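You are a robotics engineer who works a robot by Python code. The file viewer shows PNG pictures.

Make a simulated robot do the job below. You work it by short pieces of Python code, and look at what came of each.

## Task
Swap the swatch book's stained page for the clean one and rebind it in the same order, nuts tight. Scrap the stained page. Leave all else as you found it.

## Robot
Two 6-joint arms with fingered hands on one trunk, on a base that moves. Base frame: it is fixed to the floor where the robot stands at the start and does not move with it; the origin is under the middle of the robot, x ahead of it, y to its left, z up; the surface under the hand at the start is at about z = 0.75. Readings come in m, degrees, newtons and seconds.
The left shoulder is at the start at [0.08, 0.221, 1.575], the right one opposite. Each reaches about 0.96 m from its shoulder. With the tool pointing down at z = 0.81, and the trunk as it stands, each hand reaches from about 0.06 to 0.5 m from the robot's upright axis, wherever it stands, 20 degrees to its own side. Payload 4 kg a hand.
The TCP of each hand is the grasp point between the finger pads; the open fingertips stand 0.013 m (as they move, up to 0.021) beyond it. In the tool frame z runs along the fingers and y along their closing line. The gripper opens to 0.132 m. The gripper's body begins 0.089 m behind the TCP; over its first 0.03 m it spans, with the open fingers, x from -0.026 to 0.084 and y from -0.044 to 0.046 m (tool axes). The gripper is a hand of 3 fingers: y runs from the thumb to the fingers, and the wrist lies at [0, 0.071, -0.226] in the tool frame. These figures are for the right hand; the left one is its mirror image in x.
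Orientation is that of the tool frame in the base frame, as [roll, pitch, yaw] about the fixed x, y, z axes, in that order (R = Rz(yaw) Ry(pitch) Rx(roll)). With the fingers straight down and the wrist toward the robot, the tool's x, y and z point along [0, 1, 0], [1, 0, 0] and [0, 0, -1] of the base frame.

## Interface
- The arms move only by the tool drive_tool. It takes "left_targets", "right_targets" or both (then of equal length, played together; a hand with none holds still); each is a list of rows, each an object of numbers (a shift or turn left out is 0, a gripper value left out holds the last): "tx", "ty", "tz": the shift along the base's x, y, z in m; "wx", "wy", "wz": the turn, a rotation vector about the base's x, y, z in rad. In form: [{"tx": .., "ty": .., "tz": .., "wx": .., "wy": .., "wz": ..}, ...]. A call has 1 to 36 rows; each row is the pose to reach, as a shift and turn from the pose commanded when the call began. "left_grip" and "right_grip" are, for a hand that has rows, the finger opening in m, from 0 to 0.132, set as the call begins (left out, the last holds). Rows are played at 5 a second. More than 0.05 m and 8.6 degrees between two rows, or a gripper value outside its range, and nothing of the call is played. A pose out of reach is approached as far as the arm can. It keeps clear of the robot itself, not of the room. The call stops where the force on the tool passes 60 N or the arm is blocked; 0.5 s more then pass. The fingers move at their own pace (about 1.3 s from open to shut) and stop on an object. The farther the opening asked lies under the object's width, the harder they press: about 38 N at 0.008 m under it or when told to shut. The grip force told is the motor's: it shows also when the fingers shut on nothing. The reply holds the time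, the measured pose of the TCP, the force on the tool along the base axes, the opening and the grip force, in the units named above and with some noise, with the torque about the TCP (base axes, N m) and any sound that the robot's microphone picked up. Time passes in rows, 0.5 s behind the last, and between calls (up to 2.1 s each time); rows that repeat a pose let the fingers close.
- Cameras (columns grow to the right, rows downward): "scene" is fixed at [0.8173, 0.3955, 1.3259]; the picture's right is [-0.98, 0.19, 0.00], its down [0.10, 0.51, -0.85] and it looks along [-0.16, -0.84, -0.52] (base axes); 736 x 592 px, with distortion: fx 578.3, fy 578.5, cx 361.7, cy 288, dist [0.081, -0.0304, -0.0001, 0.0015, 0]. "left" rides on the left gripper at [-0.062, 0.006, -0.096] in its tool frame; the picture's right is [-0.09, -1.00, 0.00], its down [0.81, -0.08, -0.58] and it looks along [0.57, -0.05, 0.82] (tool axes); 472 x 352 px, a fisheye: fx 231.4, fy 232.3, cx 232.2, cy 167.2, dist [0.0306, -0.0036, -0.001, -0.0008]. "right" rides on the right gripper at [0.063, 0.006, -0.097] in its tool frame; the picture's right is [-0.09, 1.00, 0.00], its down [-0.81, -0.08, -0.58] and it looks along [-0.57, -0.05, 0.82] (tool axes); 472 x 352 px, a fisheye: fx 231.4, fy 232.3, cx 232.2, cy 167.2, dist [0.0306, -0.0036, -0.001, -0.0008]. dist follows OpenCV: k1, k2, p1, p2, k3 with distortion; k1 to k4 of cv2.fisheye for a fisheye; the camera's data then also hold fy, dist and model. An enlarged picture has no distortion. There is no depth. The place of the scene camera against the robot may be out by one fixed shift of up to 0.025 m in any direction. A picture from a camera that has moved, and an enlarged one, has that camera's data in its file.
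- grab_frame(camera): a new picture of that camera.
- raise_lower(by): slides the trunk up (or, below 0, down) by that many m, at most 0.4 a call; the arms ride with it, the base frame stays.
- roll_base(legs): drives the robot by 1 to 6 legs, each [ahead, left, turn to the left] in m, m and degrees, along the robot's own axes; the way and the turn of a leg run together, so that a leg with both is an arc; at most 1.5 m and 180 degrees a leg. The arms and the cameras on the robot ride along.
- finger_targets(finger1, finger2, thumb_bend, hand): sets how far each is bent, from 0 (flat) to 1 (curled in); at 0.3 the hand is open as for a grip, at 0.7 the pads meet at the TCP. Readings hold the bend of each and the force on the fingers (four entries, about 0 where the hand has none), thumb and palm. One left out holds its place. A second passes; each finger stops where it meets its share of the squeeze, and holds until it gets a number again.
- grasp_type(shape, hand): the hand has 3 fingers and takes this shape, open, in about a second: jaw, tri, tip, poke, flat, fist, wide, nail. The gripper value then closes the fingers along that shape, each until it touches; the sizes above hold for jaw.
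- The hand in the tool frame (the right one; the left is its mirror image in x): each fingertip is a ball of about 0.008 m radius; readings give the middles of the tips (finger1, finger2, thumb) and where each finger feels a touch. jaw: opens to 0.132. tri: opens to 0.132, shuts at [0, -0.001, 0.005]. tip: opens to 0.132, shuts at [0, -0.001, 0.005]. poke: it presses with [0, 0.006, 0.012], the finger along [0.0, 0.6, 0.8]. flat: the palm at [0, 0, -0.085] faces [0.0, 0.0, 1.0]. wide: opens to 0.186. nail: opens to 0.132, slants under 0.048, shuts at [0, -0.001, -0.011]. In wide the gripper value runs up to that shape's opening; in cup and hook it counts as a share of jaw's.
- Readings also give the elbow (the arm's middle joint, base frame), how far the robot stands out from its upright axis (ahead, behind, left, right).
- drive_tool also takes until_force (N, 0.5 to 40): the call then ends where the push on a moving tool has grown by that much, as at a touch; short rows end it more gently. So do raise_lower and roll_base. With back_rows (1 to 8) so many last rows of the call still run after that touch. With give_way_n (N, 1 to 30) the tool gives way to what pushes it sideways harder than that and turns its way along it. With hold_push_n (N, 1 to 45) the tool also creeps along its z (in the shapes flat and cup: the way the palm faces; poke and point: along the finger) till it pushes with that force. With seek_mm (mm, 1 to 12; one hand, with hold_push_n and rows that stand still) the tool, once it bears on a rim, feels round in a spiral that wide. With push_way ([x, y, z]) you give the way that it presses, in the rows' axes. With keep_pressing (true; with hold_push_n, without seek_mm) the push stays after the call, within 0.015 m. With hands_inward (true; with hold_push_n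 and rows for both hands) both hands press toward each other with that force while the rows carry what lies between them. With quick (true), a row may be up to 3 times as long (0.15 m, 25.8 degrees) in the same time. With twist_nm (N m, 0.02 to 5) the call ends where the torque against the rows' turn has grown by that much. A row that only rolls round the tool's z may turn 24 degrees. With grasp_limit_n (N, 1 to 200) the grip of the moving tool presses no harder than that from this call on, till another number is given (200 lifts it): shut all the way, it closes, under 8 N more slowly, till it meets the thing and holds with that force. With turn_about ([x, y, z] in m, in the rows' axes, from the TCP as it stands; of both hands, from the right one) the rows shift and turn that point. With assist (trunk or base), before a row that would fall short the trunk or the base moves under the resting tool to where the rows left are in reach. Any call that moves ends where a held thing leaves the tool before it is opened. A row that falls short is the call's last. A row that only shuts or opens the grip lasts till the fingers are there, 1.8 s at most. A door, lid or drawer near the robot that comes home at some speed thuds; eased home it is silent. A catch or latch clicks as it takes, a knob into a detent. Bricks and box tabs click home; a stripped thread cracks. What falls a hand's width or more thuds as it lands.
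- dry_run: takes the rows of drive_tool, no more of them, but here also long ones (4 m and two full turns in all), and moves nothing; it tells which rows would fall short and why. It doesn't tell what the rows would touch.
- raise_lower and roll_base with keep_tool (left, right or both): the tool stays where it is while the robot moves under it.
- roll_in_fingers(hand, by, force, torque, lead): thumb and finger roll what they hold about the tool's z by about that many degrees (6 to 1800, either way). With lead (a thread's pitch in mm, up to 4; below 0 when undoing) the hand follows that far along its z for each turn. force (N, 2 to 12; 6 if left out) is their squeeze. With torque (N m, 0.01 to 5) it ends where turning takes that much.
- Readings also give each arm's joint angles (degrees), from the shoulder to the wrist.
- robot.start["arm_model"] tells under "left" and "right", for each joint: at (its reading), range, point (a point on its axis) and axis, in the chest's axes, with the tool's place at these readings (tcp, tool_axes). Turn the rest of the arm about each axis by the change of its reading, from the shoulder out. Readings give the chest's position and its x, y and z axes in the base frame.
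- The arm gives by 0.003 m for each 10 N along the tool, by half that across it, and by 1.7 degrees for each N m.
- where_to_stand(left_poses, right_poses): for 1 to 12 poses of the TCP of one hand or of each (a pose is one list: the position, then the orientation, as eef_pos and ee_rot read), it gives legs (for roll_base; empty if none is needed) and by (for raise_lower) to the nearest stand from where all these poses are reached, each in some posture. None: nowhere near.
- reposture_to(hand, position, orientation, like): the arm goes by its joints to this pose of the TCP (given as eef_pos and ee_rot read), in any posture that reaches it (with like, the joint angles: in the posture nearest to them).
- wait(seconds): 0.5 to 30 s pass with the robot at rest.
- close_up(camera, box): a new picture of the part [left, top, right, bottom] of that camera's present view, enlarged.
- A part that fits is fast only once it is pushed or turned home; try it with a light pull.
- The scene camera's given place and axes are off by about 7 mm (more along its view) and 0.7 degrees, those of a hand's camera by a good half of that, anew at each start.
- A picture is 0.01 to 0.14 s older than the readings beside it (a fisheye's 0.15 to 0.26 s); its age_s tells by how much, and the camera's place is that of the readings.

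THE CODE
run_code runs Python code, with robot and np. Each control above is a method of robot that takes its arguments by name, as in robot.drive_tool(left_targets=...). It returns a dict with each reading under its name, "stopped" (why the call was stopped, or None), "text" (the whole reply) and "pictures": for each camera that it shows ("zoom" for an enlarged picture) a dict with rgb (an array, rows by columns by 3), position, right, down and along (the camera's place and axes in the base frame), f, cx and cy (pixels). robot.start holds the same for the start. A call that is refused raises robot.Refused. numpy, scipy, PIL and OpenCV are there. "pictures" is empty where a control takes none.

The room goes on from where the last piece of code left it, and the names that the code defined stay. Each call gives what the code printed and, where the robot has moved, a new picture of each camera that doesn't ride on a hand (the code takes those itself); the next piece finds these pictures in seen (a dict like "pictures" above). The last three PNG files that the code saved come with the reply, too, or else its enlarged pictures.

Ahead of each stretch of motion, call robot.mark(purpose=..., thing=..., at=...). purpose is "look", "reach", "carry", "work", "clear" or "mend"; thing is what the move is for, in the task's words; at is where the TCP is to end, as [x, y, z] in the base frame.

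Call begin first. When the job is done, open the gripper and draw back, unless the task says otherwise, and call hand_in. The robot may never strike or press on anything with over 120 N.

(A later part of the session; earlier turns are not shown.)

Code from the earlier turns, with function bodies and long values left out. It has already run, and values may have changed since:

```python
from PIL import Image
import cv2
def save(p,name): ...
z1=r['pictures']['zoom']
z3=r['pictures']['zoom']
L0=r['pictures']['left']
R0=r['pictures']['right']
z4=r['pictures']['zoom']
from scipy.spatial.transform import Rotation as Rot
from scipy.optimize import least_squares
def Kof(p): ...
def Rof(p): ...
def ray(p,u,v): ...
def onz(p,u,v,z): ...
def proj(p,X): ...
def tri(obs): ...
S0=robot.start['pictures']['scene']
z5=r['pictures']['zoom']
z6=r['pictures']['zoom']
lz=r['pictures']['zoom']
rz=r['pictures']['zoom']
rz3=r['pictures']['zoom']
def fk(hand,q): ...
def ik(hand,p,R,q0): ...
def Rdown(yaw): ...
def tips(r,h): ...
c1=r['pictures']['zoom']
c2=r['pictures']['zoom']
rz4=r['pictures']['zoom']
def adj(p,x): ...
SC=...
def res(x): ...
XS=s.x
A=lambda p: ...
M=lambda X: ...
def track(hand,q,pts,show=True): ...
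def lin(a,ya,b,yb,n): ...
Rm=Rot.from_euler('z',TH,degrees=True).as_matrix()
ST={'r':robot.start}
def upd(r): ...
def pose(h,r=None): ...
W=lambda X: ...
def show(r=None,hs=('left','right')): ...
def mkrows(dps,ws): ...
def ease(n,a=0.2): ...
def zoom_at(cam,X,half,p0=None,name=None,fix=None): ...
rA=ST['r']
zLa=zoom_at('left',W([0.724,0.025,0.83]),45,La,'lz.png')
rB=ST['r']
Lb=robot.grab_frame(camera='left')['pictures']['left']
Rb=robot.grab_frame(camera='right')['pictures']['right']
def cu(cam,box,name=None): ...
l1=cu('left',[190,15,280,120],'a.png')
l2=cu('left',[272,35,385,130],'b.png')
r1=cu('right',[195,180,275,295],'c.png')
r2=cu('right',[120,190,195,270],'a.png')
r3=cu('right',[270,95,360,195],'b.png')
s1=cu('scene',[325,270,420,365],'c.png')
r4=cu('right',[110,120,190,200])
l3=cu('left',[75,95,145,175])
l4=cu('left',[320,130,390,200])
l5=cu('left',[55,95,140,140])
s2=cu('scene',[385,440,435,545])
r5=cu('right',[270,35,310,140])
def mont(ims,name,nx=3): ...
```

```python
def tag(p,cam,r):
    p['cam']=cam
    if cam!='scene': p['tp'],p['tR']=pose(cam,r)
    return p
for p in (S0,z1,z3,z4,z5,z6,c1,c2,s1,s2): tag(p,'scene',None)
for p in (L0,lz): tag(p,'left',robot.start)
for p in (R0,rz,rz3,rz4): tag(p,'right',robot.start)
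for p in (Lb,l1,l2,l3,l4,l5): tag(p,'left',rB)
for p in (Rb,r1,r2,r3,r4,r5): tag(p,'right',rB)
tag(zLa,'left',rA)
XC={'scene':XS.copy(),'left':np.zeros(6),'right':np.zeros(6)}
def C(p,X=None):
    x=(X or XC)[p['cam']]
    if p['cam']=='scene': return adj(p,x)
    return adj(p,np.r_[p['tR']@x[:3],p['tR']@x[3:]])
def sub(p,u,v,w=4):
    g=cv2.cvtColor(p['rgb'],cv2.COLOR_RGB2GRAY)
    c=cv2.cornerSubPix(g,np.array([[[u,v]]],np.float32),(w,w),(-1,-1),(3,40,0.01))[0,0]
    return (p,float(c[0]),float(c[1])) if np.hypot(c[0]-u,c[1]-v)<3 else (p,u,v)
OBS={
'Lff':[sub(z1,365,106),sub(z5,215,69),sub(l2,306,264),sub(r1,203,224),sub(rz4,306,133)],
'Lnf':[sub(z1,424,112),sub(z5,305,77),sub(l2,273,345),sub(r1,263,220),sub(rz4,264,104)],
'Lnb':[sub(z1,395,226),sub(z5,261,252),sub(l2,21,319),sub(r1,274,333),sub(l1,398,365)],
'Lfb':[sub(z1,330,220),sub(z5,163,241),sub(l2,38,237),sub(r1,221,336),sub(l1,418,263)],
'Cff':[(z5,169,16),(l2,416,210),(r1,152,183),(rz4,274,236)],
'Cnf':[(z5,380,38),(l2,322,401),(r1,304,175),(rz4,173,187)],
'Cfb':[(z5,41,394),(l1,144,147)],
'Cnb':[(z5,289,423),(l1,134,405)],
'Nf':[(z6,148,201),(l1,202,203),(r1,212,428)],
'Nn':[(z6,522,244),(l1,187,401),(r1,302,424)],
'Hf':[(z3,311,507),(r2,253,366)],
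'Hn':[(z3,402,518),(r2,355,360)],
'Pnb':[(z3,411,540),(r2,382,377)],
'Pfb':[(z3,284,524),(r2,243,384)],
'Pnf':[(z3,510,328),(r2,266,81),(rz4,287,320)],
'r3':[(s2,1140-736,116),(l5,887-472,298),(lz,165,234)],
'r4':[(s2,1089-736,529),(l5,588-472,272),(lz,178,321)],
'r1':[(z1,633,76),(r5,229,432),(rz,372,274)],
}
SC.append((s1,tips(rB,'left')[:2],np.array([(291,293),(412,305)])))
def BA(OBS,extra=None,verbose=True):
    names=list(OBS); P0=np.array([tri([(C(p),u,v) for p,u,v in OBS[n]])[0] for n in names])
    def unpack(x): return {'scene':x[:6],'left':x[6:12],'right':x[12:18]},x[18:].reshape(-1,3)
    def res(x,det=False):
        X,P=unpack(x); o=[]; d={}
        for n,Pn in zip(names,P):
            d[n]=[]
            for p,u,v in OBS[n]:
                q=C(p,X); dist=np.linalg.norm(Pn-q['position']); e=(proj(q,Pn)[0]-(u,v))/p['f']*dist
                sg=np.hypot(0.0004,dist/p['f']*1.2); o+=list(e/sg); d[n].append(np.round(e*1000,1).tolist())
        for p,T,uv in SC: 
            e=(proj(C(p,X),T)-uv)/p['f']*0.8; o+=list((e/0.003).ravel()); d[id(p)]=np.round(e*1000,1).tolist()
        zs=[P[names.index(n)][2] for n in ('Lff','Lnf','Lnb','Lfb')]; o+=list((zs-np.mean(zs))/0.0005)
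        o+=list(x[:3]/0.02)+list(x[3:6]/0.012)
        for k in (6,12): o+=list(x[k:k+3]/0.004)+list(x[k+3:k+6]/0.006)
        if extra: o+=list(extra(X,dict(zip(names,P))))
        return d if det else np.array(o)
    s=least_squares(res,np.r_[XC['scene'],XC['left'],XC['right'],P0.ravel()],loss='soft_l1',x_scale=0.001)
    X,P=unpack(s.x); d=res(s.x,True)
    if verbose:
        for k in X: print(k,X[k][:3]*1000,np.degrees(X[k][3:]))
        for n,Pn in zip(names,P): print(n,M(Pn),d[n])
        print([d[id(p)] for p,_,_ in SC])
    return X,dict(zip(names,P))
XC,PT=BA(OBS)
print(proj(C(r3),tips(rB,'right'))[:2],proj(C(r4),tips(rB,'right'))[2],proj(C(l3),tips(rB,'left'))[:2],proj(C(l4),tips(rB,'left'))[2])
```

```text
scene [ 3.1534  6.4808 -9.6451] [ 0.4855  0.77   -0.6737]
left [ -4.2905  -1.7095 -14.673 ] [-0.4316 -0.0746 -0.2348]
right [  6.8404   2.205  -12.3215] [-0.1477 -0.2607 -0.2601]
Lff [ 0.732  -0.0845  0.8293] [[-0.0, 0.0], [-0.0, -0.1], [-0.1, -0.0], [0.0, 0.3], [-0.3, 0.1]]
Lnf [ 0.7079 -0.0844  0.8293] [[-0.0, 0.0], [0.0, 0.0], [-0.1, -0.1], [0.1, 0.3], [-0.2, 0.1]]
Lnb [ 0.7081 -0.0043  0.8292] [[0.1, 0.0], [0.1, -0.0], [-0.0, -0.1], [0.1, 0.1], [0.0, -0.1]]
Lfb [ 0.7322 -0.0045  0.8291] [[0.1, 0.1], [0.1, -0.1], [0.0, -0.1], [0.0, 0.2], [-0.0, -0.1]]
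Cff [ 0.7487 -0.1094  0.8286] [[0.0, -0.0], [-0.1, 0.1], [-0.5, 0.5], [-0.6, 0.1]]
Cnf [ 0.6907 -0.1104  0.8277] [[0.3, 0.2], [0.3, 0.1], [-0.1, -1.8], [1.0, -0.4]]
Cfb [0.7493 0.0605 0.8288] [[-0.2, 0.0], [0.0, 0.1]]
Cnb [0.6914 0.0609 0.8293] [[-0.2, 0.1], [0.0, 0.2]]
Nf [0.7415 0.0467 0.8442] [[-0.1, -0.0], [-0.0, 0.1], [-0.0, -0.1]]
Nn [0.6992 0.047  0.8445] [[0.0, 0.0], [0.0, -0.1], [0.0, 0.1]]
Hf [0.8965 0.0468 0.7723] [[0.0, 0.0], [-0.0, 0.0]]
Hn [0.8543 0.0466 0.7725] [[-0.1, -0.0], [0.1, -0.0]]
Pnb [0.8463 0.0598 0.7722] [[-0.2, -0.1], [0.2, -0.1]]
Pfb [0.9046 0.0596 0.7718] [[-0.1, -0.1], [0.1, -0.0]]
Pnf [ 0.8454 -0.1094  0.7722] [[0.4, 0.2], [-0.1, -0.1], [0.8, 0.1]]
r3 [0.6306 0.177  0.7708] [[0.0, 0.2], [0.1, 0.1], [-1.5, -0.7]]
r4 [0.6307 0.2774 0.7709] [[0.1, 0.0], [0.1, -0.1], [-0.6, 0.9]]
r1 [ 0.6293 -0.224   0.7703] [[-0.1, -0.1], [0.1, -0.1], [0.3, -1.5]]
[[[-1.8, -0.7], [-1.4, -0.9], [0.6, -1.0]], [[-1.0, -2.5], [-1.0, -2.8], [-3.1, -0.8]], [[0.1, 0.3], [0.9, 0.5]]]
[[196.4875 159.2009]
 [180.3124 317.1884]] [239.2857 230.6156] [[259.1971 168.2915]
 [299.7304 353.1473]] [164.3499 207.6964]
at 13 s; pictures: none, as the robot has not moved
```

```python
HT=[(r3,tips(rB,'right')[:2],np.array([(190,168),(172,314)])),(r4,tips(rB,'right')[2:],np.array([(243,235)])),(l3,tips(rB,'left')[:2],np.array([(254,176),(297,357)])),(l4,tips(rB,'left')[2:],np.array([(165,215)]))]
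def ex(X,P):
    o=[]
    for p,T,uv in HT: o+=list(((proj(C(p,X),T)-uv)/p['f']*0.14/0.001).ravel())
    return o
XC,PT=BA(OBS,ex,verbose=False); print({k:(v[:3]*1000,np.degrees(v[3:])) for k,v in XC.items()}); print({k:M(v) for k,v in PT.items() if k[0] in 'NCHr'})
CMD={}
def Rt(yaw,tilt=(0,0)): return Rm@Rot.from_rotvec(np.radians([tilt[0],tilt[1],0])).as_matrix()@Rdown(yaw)
def cur(h): return CMD.get(h) or pose(h)
def pathrows(h,wps,R1=None,step=0.04,n=None,blend=0.015,slow_end=None,rot_span=(0,1)):
    p0,R0_=cur(h); P=[p0]+[W(w) for w in wps]
    pts=[P[0]]
    for i in range(1,len(P)-1):
        a,b,c=P[i-1:i+2]; la=np.linalg.norm(b-a); lc=np.linalg.norm(c-b); d=min(blend,la/2,lc/2)
        s,e=b+(a-b)*d/max(la,1e-9),b+(c-b)*d/max(lc,1e-9)
        pts+=[(1-t)**2*s+2*t*(1-t)*b+t*t*e for t in np.linspace(0,1,9)]
    pts.append(P[-1]); pts=np.array(pts); L=np.r_[0,np.cumsum(np.linalg.norm(np.diff(pts,axis=0),axis=1)+1e-12)]
    w=Rot.from_matrix((R1 if R1 is not None else R0_)@R0_.T).as_rotvec()
    if n is None: n=int(max(2,np.ceil(L[-1]/step*1.3),np.ceil(np.degrees(np.linalg.norm(w))/6.3/(rot_span[1]-rot_span[0]))))
    s=ease(n,0.3)
    dps=[np.array([np.interp(k*L[-1],L,pts[:,j]) for j in range(3)])-p0 for k in s]
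    ws=[w*np.clip((k-rot_span[0])/(rot_span[1]-rot_span[0]),0,1) for k in s]
    return mkrows(dps,ws),(P[-1],R1 if R1 is not None else R0_)
def go(h,wps,R1=None,grip=None,step=0.04,n=None,hold=0,blend=0.015,rot_span=(0,1),**kw):
    rows,end=pathrows(h,wps,R1,step,n,blend,rot_span=rot_span); rows+=[rows[-1]]*hold
    a={h+'_targets':rows}
    if grip is not None: a[h+'_grip']=grip
    r=upd(robot.drive_tool(**a,**kw))
    if r['stopped'] or 'hold_push_n' in kw or 'give_way_n' in kw: CMD.pop(h,None)
    else: CMD[h]=end
    show(r,(h,)); return r
def mark(pu,th,at): robot.mark(purpose=pu,thing=th,at=[round(float(x),4) for x in W(at)])
def grab(cam,name=None):
    r=robot.grab_frame(camera=cam); p=tag(r['pictures'][cam],cam,r if cam+'_eef_pos' in r else ST['r'])
    if name: save(p,name)
    return p
def cu(cam,box,name=None):
    r=robot.close_up(camera=cam,box=[int(b) for b in box]); z=tag(r['pictures']['zoom'],cam,r if cam+'_eef_pos' in r else ST['r'])
    if name: save(z,name)
    return z
def look(cam,uvz,half,name=None):
    p0=S0 if cam=='scene' else grab(cam)
    c=proj(C(p0),W(uvz))[0]; H,Wd=p0['rgb'].shape[:2]; hx,hy=(half,half*(0.8 if cam=='scene' else 1)) if np.isscalar(half) else half
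    return cu(cam,[max(0,round(c[0]-hx)),max(0,round(c[1]-hy)),min(Wd,round(c[0]+hx)),min(H,round(c[1]+hy))],name)
Nn=M(PT['Nn']); Nf=M(PT['Nf'])
mark('reach','near nut',[Nn[0],Nn[1],0.845])
r=go('left',[[Nn[0],Nn[1],0.872]],Rt(180),grip=0.034,n=6); print(r['left_fingertips'],r['left_bend'])
Lc=grab('left','l.png'); lc1=look('left',[0.72,0.047,0.84],50,'a.png'); sc1=look('scene',[0.71,0.047,0.86],60,'b.png')
```

```text
{'scene': (array([ 3.3444,  6.4376, -7.4838]), array([ 0.5968,  0.6929, -0.7014])), 'left': (array([ -4.7125,  -1.8779, -14.025 ]), array([-0.4371, -0.024 , -0.1977])), 'right': (array([  7.2344,   2.7486, -12.2617]), array([-0.0728, -0.2825, -0.1736]))}
{'Cff': array([ 0.7489, -0.1092,  0.8284]), 'Cnf': array([ 0.6909, -0.1102,  0.8276]), 'Cfb': array([0.7496, 0.0604, 0.8286]), 'Cnb': array([0.6918, 0.0608, 0.829 ]), 'Nf': array([0.7418, 0.0466, 0.8442]), 'Nn': array([0.6996, 0.0469, 0.8444]), 'Hf': array([0.8972, 0.0468, 0.7722]), 'Hn': array([0.855 , 0.0466, 0.7724]), 'r3': array([0.6308, 0.1769, 0.7703]), 'r4': array([0.6311, 0.2774, 0.7703]), 'r1': array([ 0.6293, -0.224 ,  0.7697])}
t 14.7 stopped: None
  left uvz [0.6996 0.0474 0.8711] rpy [180.    0.  179.7] F [0.6 1.1 1.1] T [-0.01  0.03 -0.01] w 0.037 ff 0.0 [0.0, 0.0, 0.1, 0.0, 0.1, 0.0] q [11.1, -2.2, 0.0, 106.3, 41.4, -107.7, 90.8]
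[[-0.0121, 0.0258, 0.0056], [0.012, 0.026, 0.0054], [-0.0005, -0.0269, 0.0043]] [0.59, 0.59, 0.59]
at 15 s; pictures: scene, l.png, a.png, b.png
```

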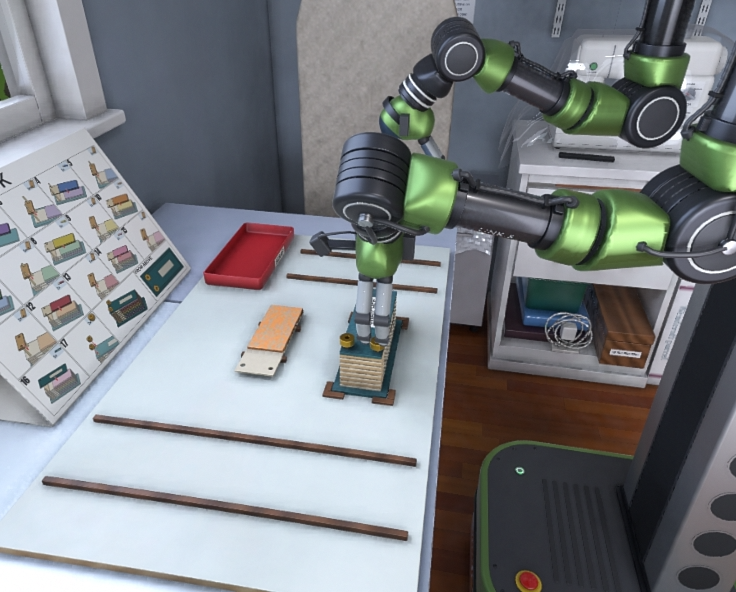

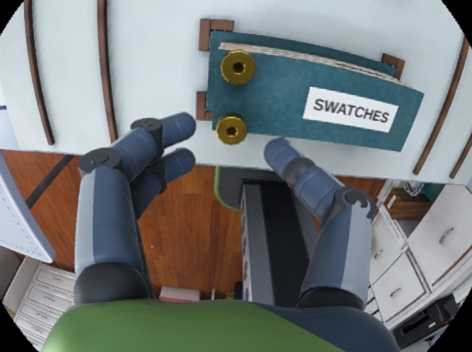

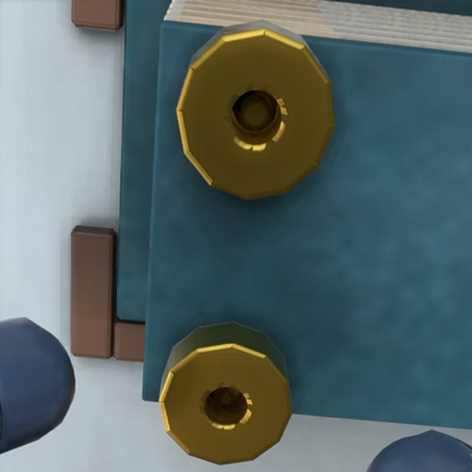

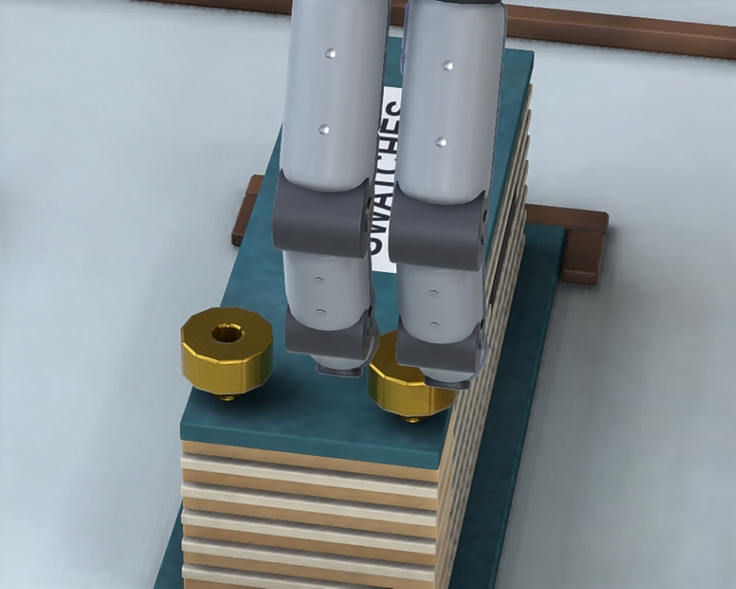

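```python
print(M(onz(C(lc1),226,406,0.8444)),M(onz(C(lc1),256,114,0.8443)),M(onz(C(sc1),228,333,0.8443)))
print('tips',tri([(C(lc1),229,397),(C(l1),190,394),(C(zLa),93,407)]))
mark('reach','near nut',[Nn[0],Nn[1],0.8445])
r=go('left',[[Nn[0],Nn[1]-0.0004,0.8455]],Rt(180),grip=0.026,n=4); print(r['left_fingertips'])
ld=look('left',[0.70,0.047,0.84],45,'a.png'); sd=look('scene',[0.71,0.047,0.845],45,'b.png'); rd=look('right',[0.71,0.047,0.84],30,'c.png')
```

```text
[0.6977 0.0464 0.8444] [0.7405 0.0462 0.8443] [0.7416 0.0465 0.8443]
tips (array([ 0.6732, -0.211 ,  0.8546]), [0.0004, 0.001, 0.0014])
t 16.0 stopped: None
  left uvz [0.6998 0.046  0.8458] rpy [180.    0.  179.6] F [-0.2  0.7  0.1] T [-0.01 -0.   -0.01] w 0.025 ff 0.0 [0.0, 0.0, 0.0, 0.0, 0.1, 0.0] q [10.9, -2.7, 0.0, 102.4, 40.5, -104.3, 87.9]
[[-0.0119, 0.0207, 0.0046], [0.0125, 0.0215, 0.0044], [-0.0001, -0.0219, 0.0026]]
at 16 s; pictures: scene, a.png, b.png, c.png
```

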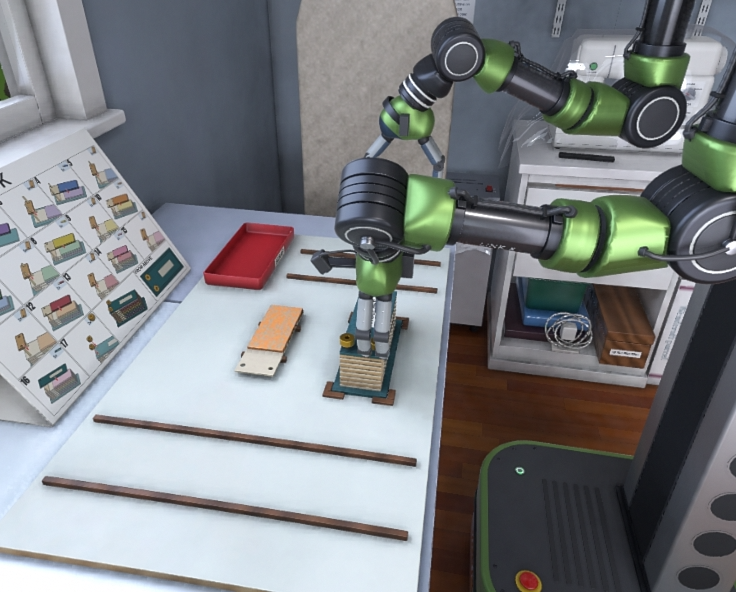

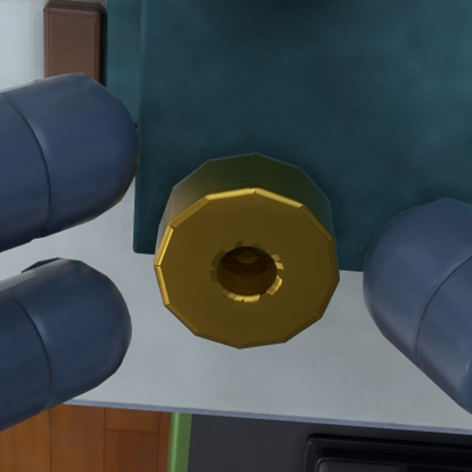

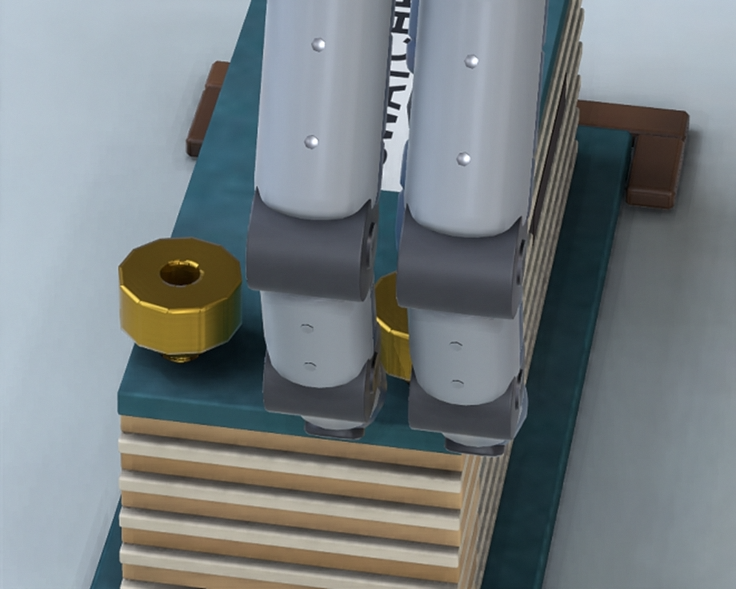

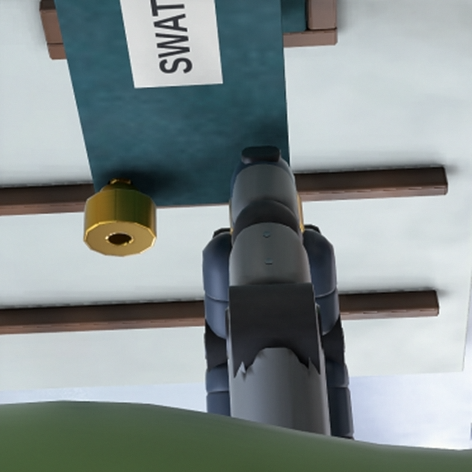

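```python
OBS['Nn']+= [(lc1,226,406),(ld,246,268),(zLa,93,413)]
OBS['Nf']+= [(lc1,256,114),(sc1,228,333),(sd,181,272),(zLa,108,185)]
OBS['Cnb']+=[(lc1,143,400),(ld,133,251)]
OBS['Cfb']+=[(lc1,162,22)]
HT.append((ld,tips(ST['r'],'left'),np.array([(63,148),(66,326),(440,275)])))
XC,PT=BA(OBS,ex)
for p,T,uv in HT: print(proj(C(p),T)-uv)
print(M(ld['tp']),M(lc1['tp']),(ld['position']-ld['tp'])@ld['tR'],(lc1['position']-lc1['tp'])@lc1['tR'],(l1['position']-l1['tp'])@l1['tR'])
```

```text
scene [ 2.0252  7.5906 -9.0853] [ 0.4617  0.7108 -0.6277]
left [ -6.1223  -0.8156 -13.4629] [-0.1196  0.4431 -0.1713]
right [  7.2451   2.7125 -12.1803] [-0.0777 -0.3207 -0.2612]
Lff [ 0.7318 -0.0845  0.8294] [[-0.0, 0.1], [-0.0, -0.0], [-0.1, 0.0], [-0.0, 0.4], [-0.3, 0.2]]
Lnf [ 0.7077 -0.0845  0.8294] [[-0.1, 0.0], [-0.0, -0.0], [-0.1, -0.1], [0.0, 0.4], [-0.4, 0.1]]
Lnb [ 0.708  -0.0044  0.8293] [[-0.0, 0.0], [0.0, -0.0], [-0.0, 0.0], [-0.1, -0.0], [-0.0, 0.0]]
Lfb [ 0.7321 -0.0045  0.8293] [[-0.0, 0.0], [-0.0, -0.1], [0.0, 0.0], [-0.1, 0.1], [-0.0, 0.0]]
Cff [ 0.7485 -0.1094  0.8288] [[0.1, 0.0], [-0.1, 0.0], [-0.5, 0.7], [-0.6, 0.1]]
Cnf [ 0.6904 -0.1104  0.8281] [[0.3, 0.0], [0.2, -0.0], [-0.1, -1.5], [0.8, -0.4]]
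Cfb [0.7489 0.0602 0.8288] [[0.0, -0.0], [-0.0, 0.7], [0.0, -0.5]]
Cnb [0.6911 0.0605 0.8291] [[-0.1, 0.0], [0.2, 0.6], [0.1, -0.9], [-0.3, 0.2]]
Nf [0.741  0.0467 0.8446] [[0.1, -0.1], [-0.3, 1.0], [0.3, 0.1], [-0.2, -0.1], [-0.1, 0.0], [0.0, 0.1], [1.3, -1.0]]
Nn [0.6989 0.0469 0.8447] [[0.0, -0.1], [0.0, 0.6], [0.1, -0.1], [-0.1, -0.7], [-0.5, 0.6], [1.2, -0.8]]
Hf [0.8965 0.047  0.7726] [[0.0, 0.0], [-0.0, 0.0]]
Hn [0.8543 0.0468 0.7727] [[-0.1, -0.0], [0.1, -0.0]]
Pnb [0.8462 0.06   0.7725] [[-0.3, -0.1], [0.3, -0.1]]
Pfb [0.9045 0.0598 0.7721] [[-0.1, -0.1], [0.1, -0.0]]
Pnf [ 0.8453 -0.1094  0.7724] [[0.6, 0.3], [-0.1, -0.2], [1.3, 0.4]]
r3 [0.63   0.1766 0.7701] [[0.1, 0.3], [0.1, 0.1], [-4.5, -1.6]]
r4 [0.6303 0.2769 0.7697] [[-0.0, 0.1], [0.1, 0.1], [-1.5, 0.6]]
r1 [ 0.6292 -0.2242  0.7704] [[-0.1, -0.1], [0.1, -0.1], [-0.1, -1.1]]
[[[-2.0, -0.5], [-1.6, -0.6], [0.4, -0.8]], [[-2.0, -2.7], [-2.1, -3.0], [-4.0, -0.9]], [[-0.4, 0.4], [0.4, 0.6]]]
[[ 3.6156 -6.091 ]
 [ 5.6755  5.4493]]
[[-6.0911 -2.0864]]
[[5.1938 3.4471]
 [3.8844 5.8716]]
[[ 0.2927 -1.3265]]
[[ 4.0498 -9.9297]
 [-6.0613  0.6421]
 [ 2.8967  0.4517]]
[0.6998 0.046  0.8458] [0.6996 0.0474 0.8711] [-0.0613  0.0057 -0.0965] [-0.0617  0.0059 -0.0978] [-0.0628  0.0064 -0.0972]
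at 16 s; pictures: none, as the robot has not moved
```

```python
import time
t0=time.time()
for i in range(5):
    r=robot.grab_frame(camera='left'); p=r['pictures']['left']; print(r.get('t'),r.get('left_eef_pos'),r.get('left_ee_rot'),p['position'],p['along'])
print(time.time()-t0, r.keys(), r['text'][:300])
```

```text
None None None [ 0.7282 -0.2275  0.9423] [-0.5518  0.1637 -0.8178]
None None None [ 0.7282 -0.2275  0.9423] [-0.5518  0.1637 -0.8178]
None None None [ 0.7282 -0.2275  0.9423] [-0.5518  0.1637 -0.8178]
None None None [ 0.7282 -0.2275  0.9423] [-0.5518  0.1637 -0.8178]
None None None [ 0.7282 -0.2275  0.9423] [-0.5518  0.1637 -0.8178]
2.4984078407287598 dict_keys(['stopped', 'text', 'taken', 'pictures']) taken
at 16 s; pictures: none, as the robot has not moved
```

```python
r=go('left',[[0.6991,0.0468,0.8428]],Rt(180),n=2)
mark('work','near nut',[0.6991,0.0468,0.845])
r=upd(robot.roll_in_fingers(hand='left',by=-360,lead=-1.0)); CMD.pop('left',None); show(r,('left',)); print(r['text'][:1500])
le=look('left',[0.70,0.047,0.84],45,'a.png'); se=look('scene',[0.71,0.047,0.845],45,'b.png')
```

```text
t 16.5 stopped: None
  left uvz [0.6998 0.0456 0.8429] rpy [180.    0.  179.7] F [-0.9 -0.5  0.4] T [-0.04 -0.04 -0.03] w 0.025 ff 0.1 [0.0, 0.0, 0.0, 0.1, 1.0, 0.1] q [11.1, -2.7, 0.0, 102.0, 40.5, -104.1, 87.5]
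t 99.9 stopped: it turns too hard, or the strokes slip, at about 0.33 N m
  left uvz [0.7061 0.038  0.8568] rpy [ 178.9    1.  -141.7] F [  7.7 -15.   22.5] T [-0.08  0.16  0.22] w 0.0203 ff 0.1 [0.0, 24.6, 0.0, 0.0, 8.2, 0.0] q [7.7, -8.9, 0.0, 110.4, 32.7, -80.0, 121.2]
t: 99.9
left_eef_pos: [0.6721, -0.2199, 0.8568]
left_ee_rot: [178.9, 1.0, -162.9]
left_wrist_force: [1.7, -16.8, 22.5]
left_mean force: [0.43, -10.32, 11.0]
left_ft_torque: [-0.02, 0.18, 0.22]
left_grip_width: 0.0203
left_finger_force: 0.1
left_shape: tip
left_bend: [0.64, 0.69, 0.64]
left_finger forces: [0.0, 24.6, 0.0, 0.0, 8.2, 0.0]
left_fingertips: [[-0.0125, 0.0184, 0.0056], [0.0121, 0.0122, 0.0034], [0.0001, -0.017, 0.0031]]
left_touch: [-, [0.011, 0.018, 0.0073], [-0.0049, -0.0181, 0.0139]]
left_joint angles: [7.7, -8.9, 0.0, 110.4, 32.7, -80.0, 121.2]
left_elbow: [0.3153, -0.0735, 1.0532]
right_eef_pos: [0.5515, -0.5307, 0.9311]
right_ee_rot: [179.8, 0.0, -111.6]
right_wrist_force: [0.4, 0.6, 0.2]
right_mean force: [0.18, -0.05, -0.23]
right_ft_torque: [-0.02, 0.0, 0.0]
right_grip_width: 0.0796
right_finger_force: 0.0
right_shape: jaw
right_bend: [0.46, 0.46, 0.46]
right_finger forces: [0.0, 0.0, 0.1, 0.0, 0.0, 0.0]
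right_fingertips: [[0.0123, 0.0479, 0.0052], [-0.0119, 0.0483, 0.0047], [-0.0004, -0.0496, 0.0037]]
right_joint angles: [-19.0, -7.8, 0.0, 121.9, -12.5, -76.2, -162.2]
right_elbow: [0.1587, -0.4855, 1.05]
trunk travel left (down, up): [-0.681, 0.159]
robot x, y, heading: [0.1825, -0.2535, -21.4]
stands out: [0.524, 0.29, 0.322, 0.316]
chest position: [0.1785, -0.2566, 1.428]
chest axes: [[0.9299, -0.3678, -0.0007], [0.3678, 0.9299, 0.0024], [-0.0002, -0.0025, 1.0]]
fingers rolled: -314.0
strokes: 9
stopped: it turns too hard, or the strokes slip, at about
at 100 s; pictures: scene, a.png, b.png
```

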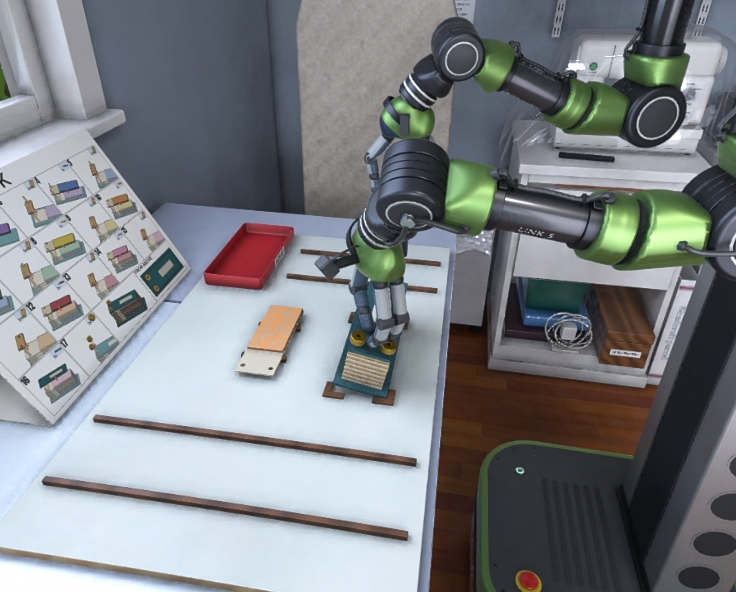

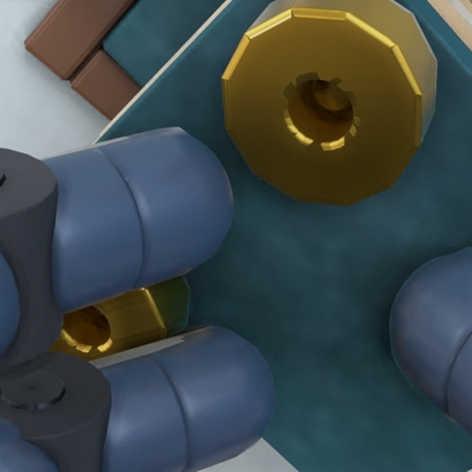

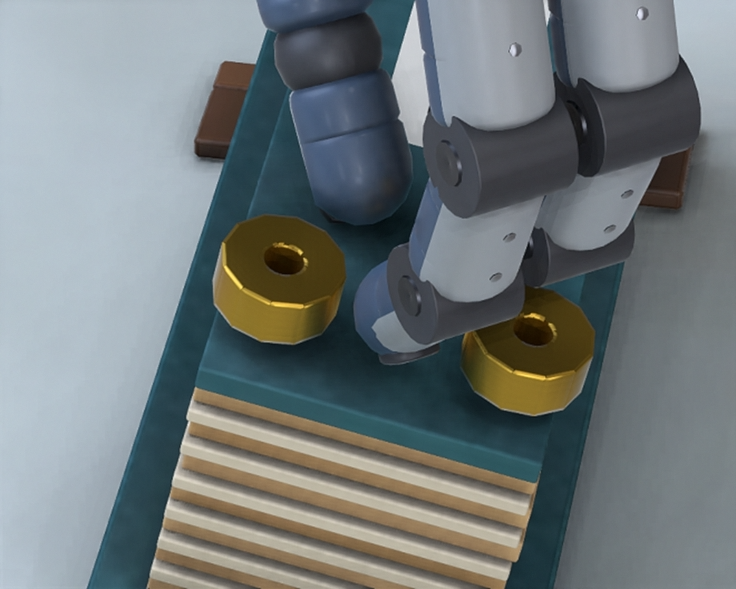

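```python
print(r['text'][1450:]) if 'text' in r else None
print(ST['r']['text'][1400:])
sf=cu('scene',[300,270,440,420],'a.png'); Rf=grab('right'); rf=cu('right',[180,170,300,300],'b.png'); Lf=grab('left','c.png')
```

```text
it turns too hard, or the strokes slip, at about 0.33 N m
, 1.0]]
fingers rolled: -314.0
strokes: 9
stopped: it turns too hard, or the strokes slip, at about 0.33 N m
at 100 s; pictures: a.png, b.png, c.png
```

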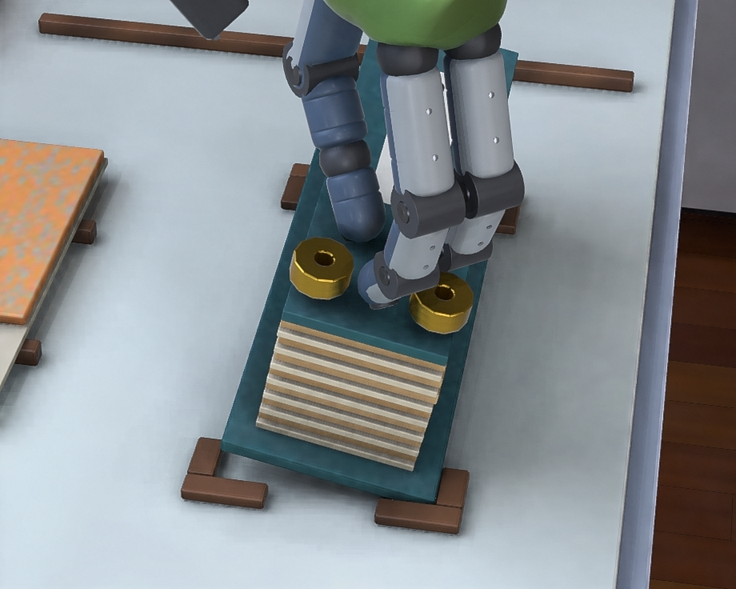

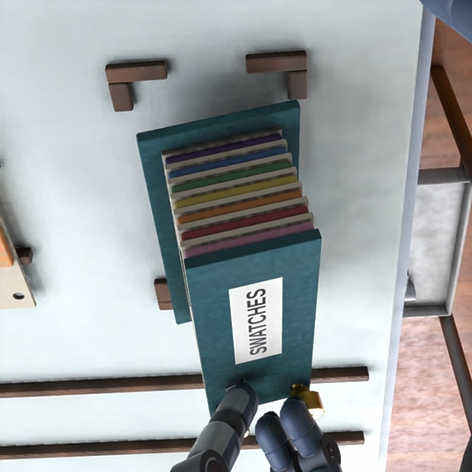

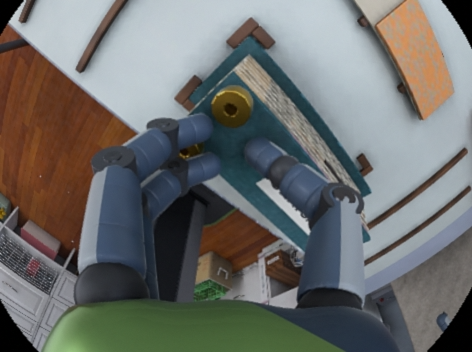

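```python
# book model in table axes, from its first pose
print([M(onz(C(z1),u,v,0.766)) for u,v in [(217,474),(435,499),(495,198)]])
print([M(onz(C(r1),u,v,0.766)) for u,v in [(135,57),(316,44)]], M(onz(C(l1),126,82,0.766)))
print(tri([(C(z4),147,466),(C(l1),126,82)]), tri([(C(z1),495,198),(C(r1),316,44)]))
BM={k:M(v) for k,v in PT.items()}
BM['Bfb']=M(tri([(C(z4),147,466),(C(l1),126,82)])[0]); BM['Bnf']=M(tri([(C(z1),495,198),(C(r1),316,44)])[0])
zb=(BM['Bfb'][2]+BM['Bnf'][2])/2
BM['Bff']=M(onz(C(r1),135,57,zb)); BM['Bnb']=M(onz(C(z1),435,499,zb)); print({k:BM[k] for k in BM if k[0]=='B'})
def fitpose(obs,c0=np.array([0.72,-0.025,0.762])):
    def T(x,P): return (np.array(P)-c0)@Rot.from_rotvec(x[3:]).as_matrix().T+c0+x[:3]
    def res(x): 
        return np.concatenate([(proj(C(p),W(T(x,BM[n])))[0]-(u,v))/p['f']*np.linalg.norm(W(BM[n])-p['position'])*1000 for n,p,u,v in obs])
    s=least_squares(res,np.zeros(6)); return s.x,(lambda P:T(s.x,P)),s.fun
x,Tb,e=fitpose([('Lff',rf,229,289),('Lnf',rf,283,277),('Lnb',rf,281,353),('Lfb',rf,235,364),('Cff',rf,185,268),('Cnf',rf,321,237),('Nf',se,286,259),('Nn',se,536,330),('Cfb',se,197,370),('Cnb',se,543,462),('Bfb',sf,222,440),('Bff',rf,137,142),('Bnf',rf,300,108),('Cnf',sf,518,53)])
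print(x[:3],np.degrees(x[3:]),e.round(1))
for k in ('Bfb','Bnb','Bnf','Bff','Nn','Nf'): print(k,BM[k],Tb(BM[k]),Tb(BM[k]-[0,0,0.004]))
print(M(tips(ST['r'],'left')))
sg=cu('scene',[315,350,415,415],'a.png'); lg=cu('left',[150,10,310,190],'b.png')
```

```text
[array([0.7587, 0.0696, 0.766 ]), array([0.6803, 0.0679, 0.766 ]), array([ 0.6805, -0.1212,  0.766 ])]
[array([ 0.7584, -0.1183,  0.766 ]), array([ 0.6798, -0.118 ,  0.766 ])] [0.7585 0.0706 0.766 ]
(array([ 0.7329, -0.2085,  0.7659]), [0.0001, 0.0001]) (array([ 0.591 , -0.3571,  0.7674]), [0.0002, 0.0002])
{'Bfb': array([0.7587, 0.0707, 0.7659]), 'Bnf': array([ 0.6801, -0.1192,  0.7674]), 'Bff': array([ 0.7582, -0.1189,  0.7667]), 'Bnb': array([0.6802, 0.0687, 0.7667])}
[-0.0026  0.0004  0.0195] [ -6.9529 -11.3872  -0.7148] [-0.2  0.9 -0.3  0.4  0.4 -0.2  0.3  0.1  0.1  1.3  0.2 -0.8 -0.6 -0.4 -0.8 -0.5  0.8 -0.5  0.1  0.2 -0.5  1.3 -0.2 -0.8  0.4 -1.4  0.   0.3]
Bfb [0.7587 0.0707 0.7659] [0.7568 0.0709 0.7815] [0.7576 0.0704 0.7777]
Bnb [0.6802 0.0687 0.7667] [0.6797 0.069  0.767 ] [0.6805 0.0685 0.7631]
Bnf [ 0.6801 -0.1192  0.7674] [ 0.6749 -0.1175  0.79  ] [ 0.6757 -0.1179  0.7862]
Bff [ 0.7582 -0.1189  0.7667] [ 0.7516 -0.1172  0.8047] [ 0.7524 -0.1177  0.8008]
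Nn [0.6989 0.0469 0.8447] [0.6822 0.0568 0.8492] [0.683  0.0563 0.8453]
Nf [0.741  0.0467 0.8446] [0.7235 0.0566 0.8574] [0.7243 0.0561 0.8535]
[[0.7045 0.0604 0.8518]
 [0.6891 0.0402 0.8534]
 [0.7166 0.0247 0.8534]]
at 100 s; pictures: a.png, b.png
```

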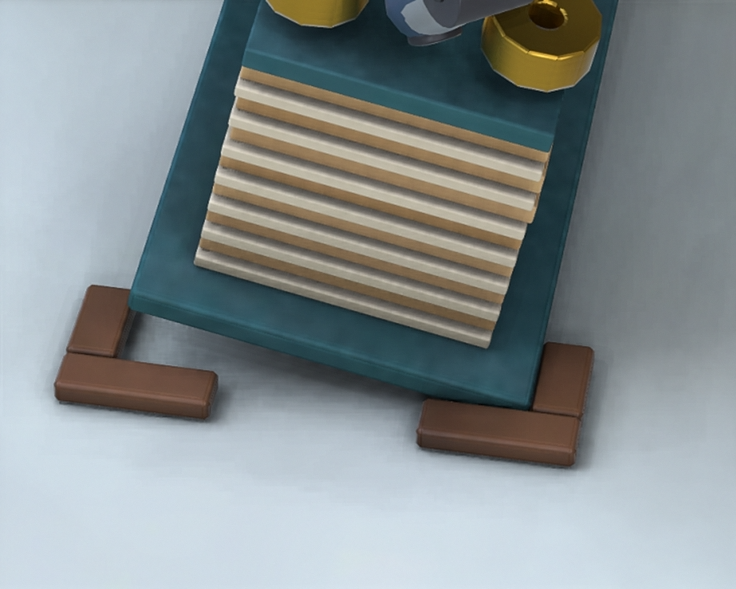

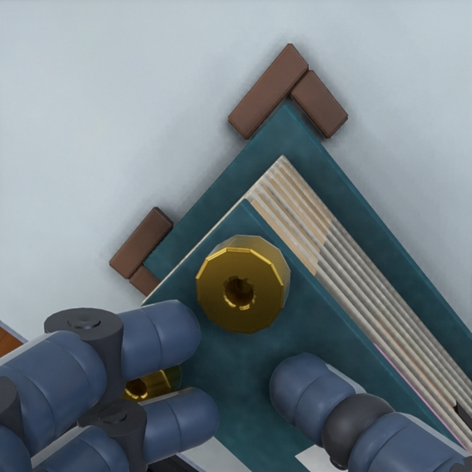

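```python
mark('mend','swatch book',[0.7226,0.026,0.853])
d=W([0.0177,-0.0143,0.0027]); s=np.linspace(0,1,15)[1:]
r=upd(robot.drive_tool(left_targets=mkrows([d*k for k in s],[[0,0,0]]*14))); CMD.pop('left',None); show(r,('left',)); print(r['text'][-300:])
sf=cu('scene',[300,270,440,420],'a.png'); rf=cu('right',[180,170,300,300],'b.png')
```

```text
t 103.6 stopped: None
  left uvz [0.7206 0.0253 0.8566] rpy [ 178.3    0.8 -141.7] F [ 4.8 -9.2 16.6] T [0.18 0.38 0.26] w 0.0228 ff 0.0 [4.5, 21.0, 0.0, 0.0, 0.1, 0.0] q [4.8, -6.4, 0.0, 108.2, 31.2, -79.2, 123.9]
urn about the tool's z of: [60.0, -40.0]
trunk travel left (down, up): [-0.681, 0.159]
robot x, y, heading: [0.1825, -0.2535, -21.4]
stands out: [0.533, 0.29, 0.306, 0.315]
chest position: [0.1795, -0.2567, 1.4269]
chest axes: [[0.93, -0.3676, -0.0009], [0.3676, 0.93, 0.0018], [0.0002, -0.002, 1.0]]
at 104 s; pictures: scene, a.png, b.png
```

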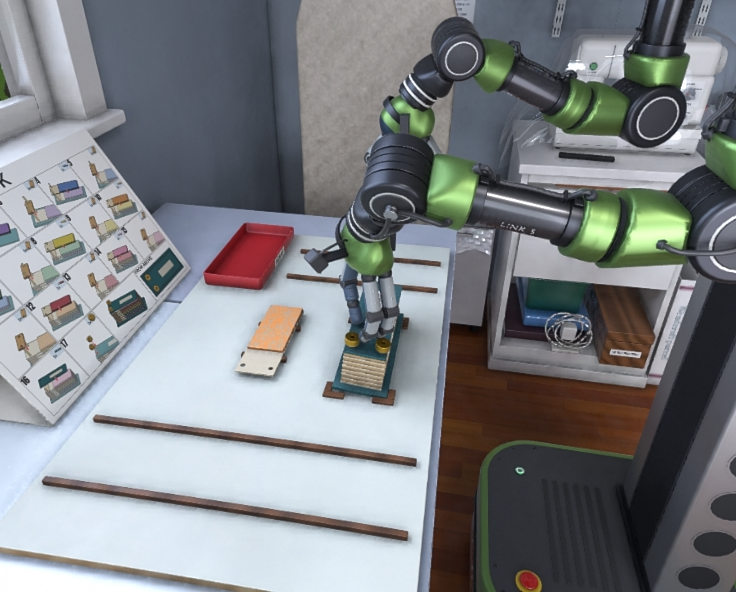

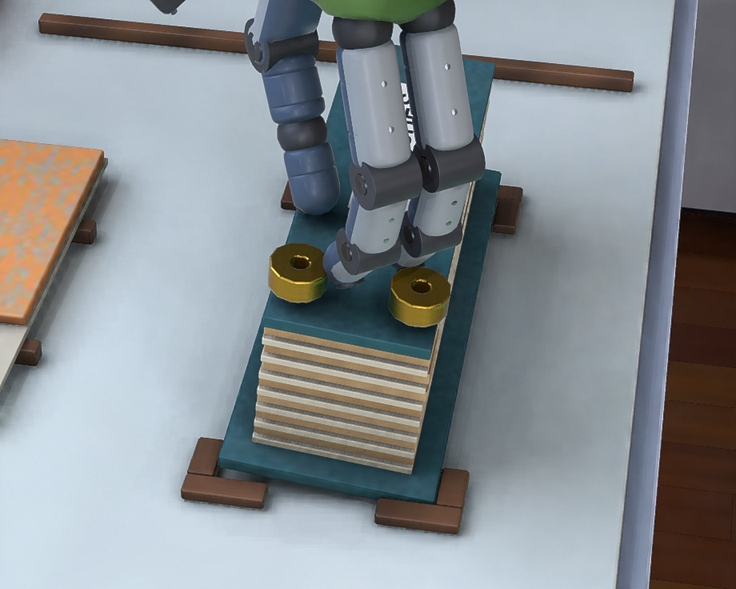

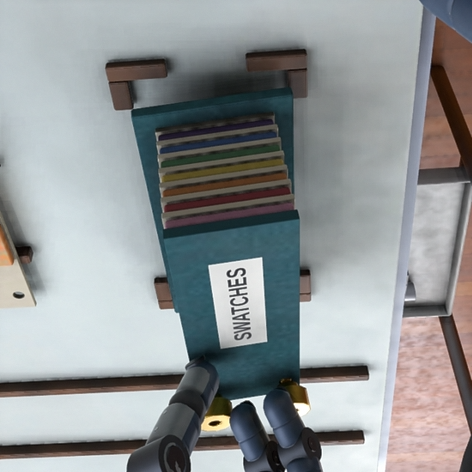

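```python
x,Tb,e=fitpose([('Lff',rf,208,265),('Lnf',rf,262,257),('Lnb',rf,267,341),('Lfb',rf,220,349),('Cff',rf,163,238),('Cnf',rf,298,219),('Nf',sf,301,263),('Nn',sf,422,287),('Bfb',sf,219,459),('Bff',rf,132,117),('Bnf',rf,293,96),('Cnf',sf,495,65),('Bnb',sf,435,499),('Bnf',sf,500,171)])
print(x[:3],np.degrees(x[3:]),e.round(1))
for k in ('Bfb','Bnb','Bnf','Bff','Nn','Nf'): print(k,BM[k],Tb(BM[k]))
print(M(tips(ST['r'],'left')),ST['r']['left_fingertips'],ST['r'].get('left_touch')); print(ST['r']['text'])
```

```text
[-0.0012  0.0013  0.0118] [-4.3498 -5.947  -0.2308] [-0.3  0.8 -0.3  0.7 -0.1  0.4  0.  -0.  -0.2  1.   0.3 -1.1 -0.2 -0.4 -0.2 -0.2 -0.4  0.6 -0.6 -0.4 -0.  -1.5  0.5 -0.4  0.5  0.6  0.9  0.5]
Bfb [0.7587 0.0707 0.7659] [0.7577 0.072  0.7745]
Bnb [0.6802 0.0687 0.7667] [0.6795 0.07   0.7672]
Bnf [ 0.6801 -0.1192  0.7674] [ 0.6779 -0.1173  0.7821]
Bff [ 0.7582 -0.1189  0.7667] [ 0.7556 -0.117   0.7895]
Nn [0.6989 0.0469 0.8447] [0.6899 0.0542 0.8481]
Nf [0.741  0.0467 0.8446] [0.7317 0.054  0.8525]
[[0.7172 0.0498 0.8507]
 [0.6964 0.0358 0.8512]
 [0.7344 0.0073 0.851 ]] [[-0.0124, 0.0212, 0.0067], [0.0126, 0.0231, 0.0059], [0.0004, -0.0228, 0.0049]] [[-0.0176, 0.0194, 0.0074], [0.0107, 0.0289, 0.0095], None]
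t: 103.6
left_eef_pos: [0.681, -0.237, 0.8566]
left_ee_rot: [178.3, 0.8, -162.9]
left_wrist_force: [1.2, -10.3, 16.6]
left_ft_torque: [0.31, 0.29, 0.26]
left_grip_width: 0.0228
left_finger_force: 0.0
left_shape: tip
left_bend: [0.62, 0.61, 0.63]
left_finger forces: [4.5, 21.0, 0.0, 0.0, 0.1, 0.0]
left_fingertips: [[-0.0124, 0.0212, 0.0067], [0.0126, 0.0231, 0.0059], [0.0004, -0.0228, 0.0049]]
left_touch: [[-0.0176, 0.0194, 0.0074], [0.0107, 0.0289, 0.0095], -]
left_joint angles: [4.8, -6.4, 0.0, 108.2, 31.2, -79.2, 123.9]
left_elbow: [0.3304, -0.0774, 1.0506]
right_eef_pos: [0.5527, -0.5304, 0.9292]
right_ee_rot: [179.8, 0.0, -111.6]
right_wrist_force: [0.5, 0.4, -0.2]
right_ft_torque: [-0.01, 0.0, 0.01]
right_grip_width: 0.0796
right_finger_force: 0.1
right_shape: jaw
right_bend: [0.46, 0.46, 0.46]
right_finger forces: [0.1, 0.0, 0.0, 0.0, 0.0, 0.0]
right_fingertips: [[0.0123, 0.0479, 0.0052], [-0.0119, 0.0483, 0.0047], [-0.0004, -0.0496, 0.0037]]
right_joint angles: [-19.0, -7.8, 0.0, 122.0, -12.5, -76.3, -162.2]
right_elbow: [0.1587, -0.4855, 1.05]
left joints allow a turn about the tool's z of: [60.0, -40.0]
trunk travel left (down, up): [-0.681, 0.159]
robot x, y, heading: [0.1825, -0.2535, -21.4]
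stands out: [0.533, 0.29, 0.306, 0.315]
chest position: [0.1795, -0.2567, 1.4269]
chest axes: [[0.93, -0.3676, -0.0009], [0.3676, 0.93, 0.0018], [0.0002, -0.002, 1.0]]
at 104 s; pictures: none, as the robot has not moved
```

```python
mark('mend','swatch book',[0.729,0.011,0.875])
D=[W(np.array([0.0085,-0.0125,0.003])*k) for k in np.linspace(0,1,11)[1:]]
D+=[D[-1]+W(np.array([0.0,-0.002,0.02])*k) for k in (0.1,0.2,0.35,0.55,0.8,1)]
r=upd(robot.drive_tool(left_targets=mkrows(D,[[0,0,0]]*len(D)))); CMD.pop('left',None); show(r,('left',)); print(r['text'][-300:])
sf=cu('scene',[300,270,440,420],'a.png'); rf=cu('right',[180,170,300,300],'b.png'); lf=look('left',[0.72,0.047,0.84],60,'c.png')
```

```text
t 107.2 stopped: None
  left uvz [0.7259 0.0153 0.8712] rpy [ 178.4    0.8 -142.2] F [0.3 0.  0.4] T [0.01 0.01 0.01] w 0.0211 ff 0.2 [0.0, 0.1, 0.0, 0.0, 0.1, 0.0] q [2.9, -5.5, 0.0, 109.9, 30.5, -80.6, 126.3]
rn about the tool's z of: [50.0, -40.0]
trunk travel left (down, up): [-0.681, 0.159]
robot x, y, heading: [0.1825, -0.2534, -21.4]
stands out: [0.539, 0.29, 0.296, 0.312]
chest position: [0.1809, -0.2539, 1.428]
chest axes: [[0.93, -0.3676, -0.0015], [0.3676, 0.93, -0.0001], [0.0014, -0.0004, 1.0]]
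at 107 s; pictures: scene, a.png, b.png, c.png
```

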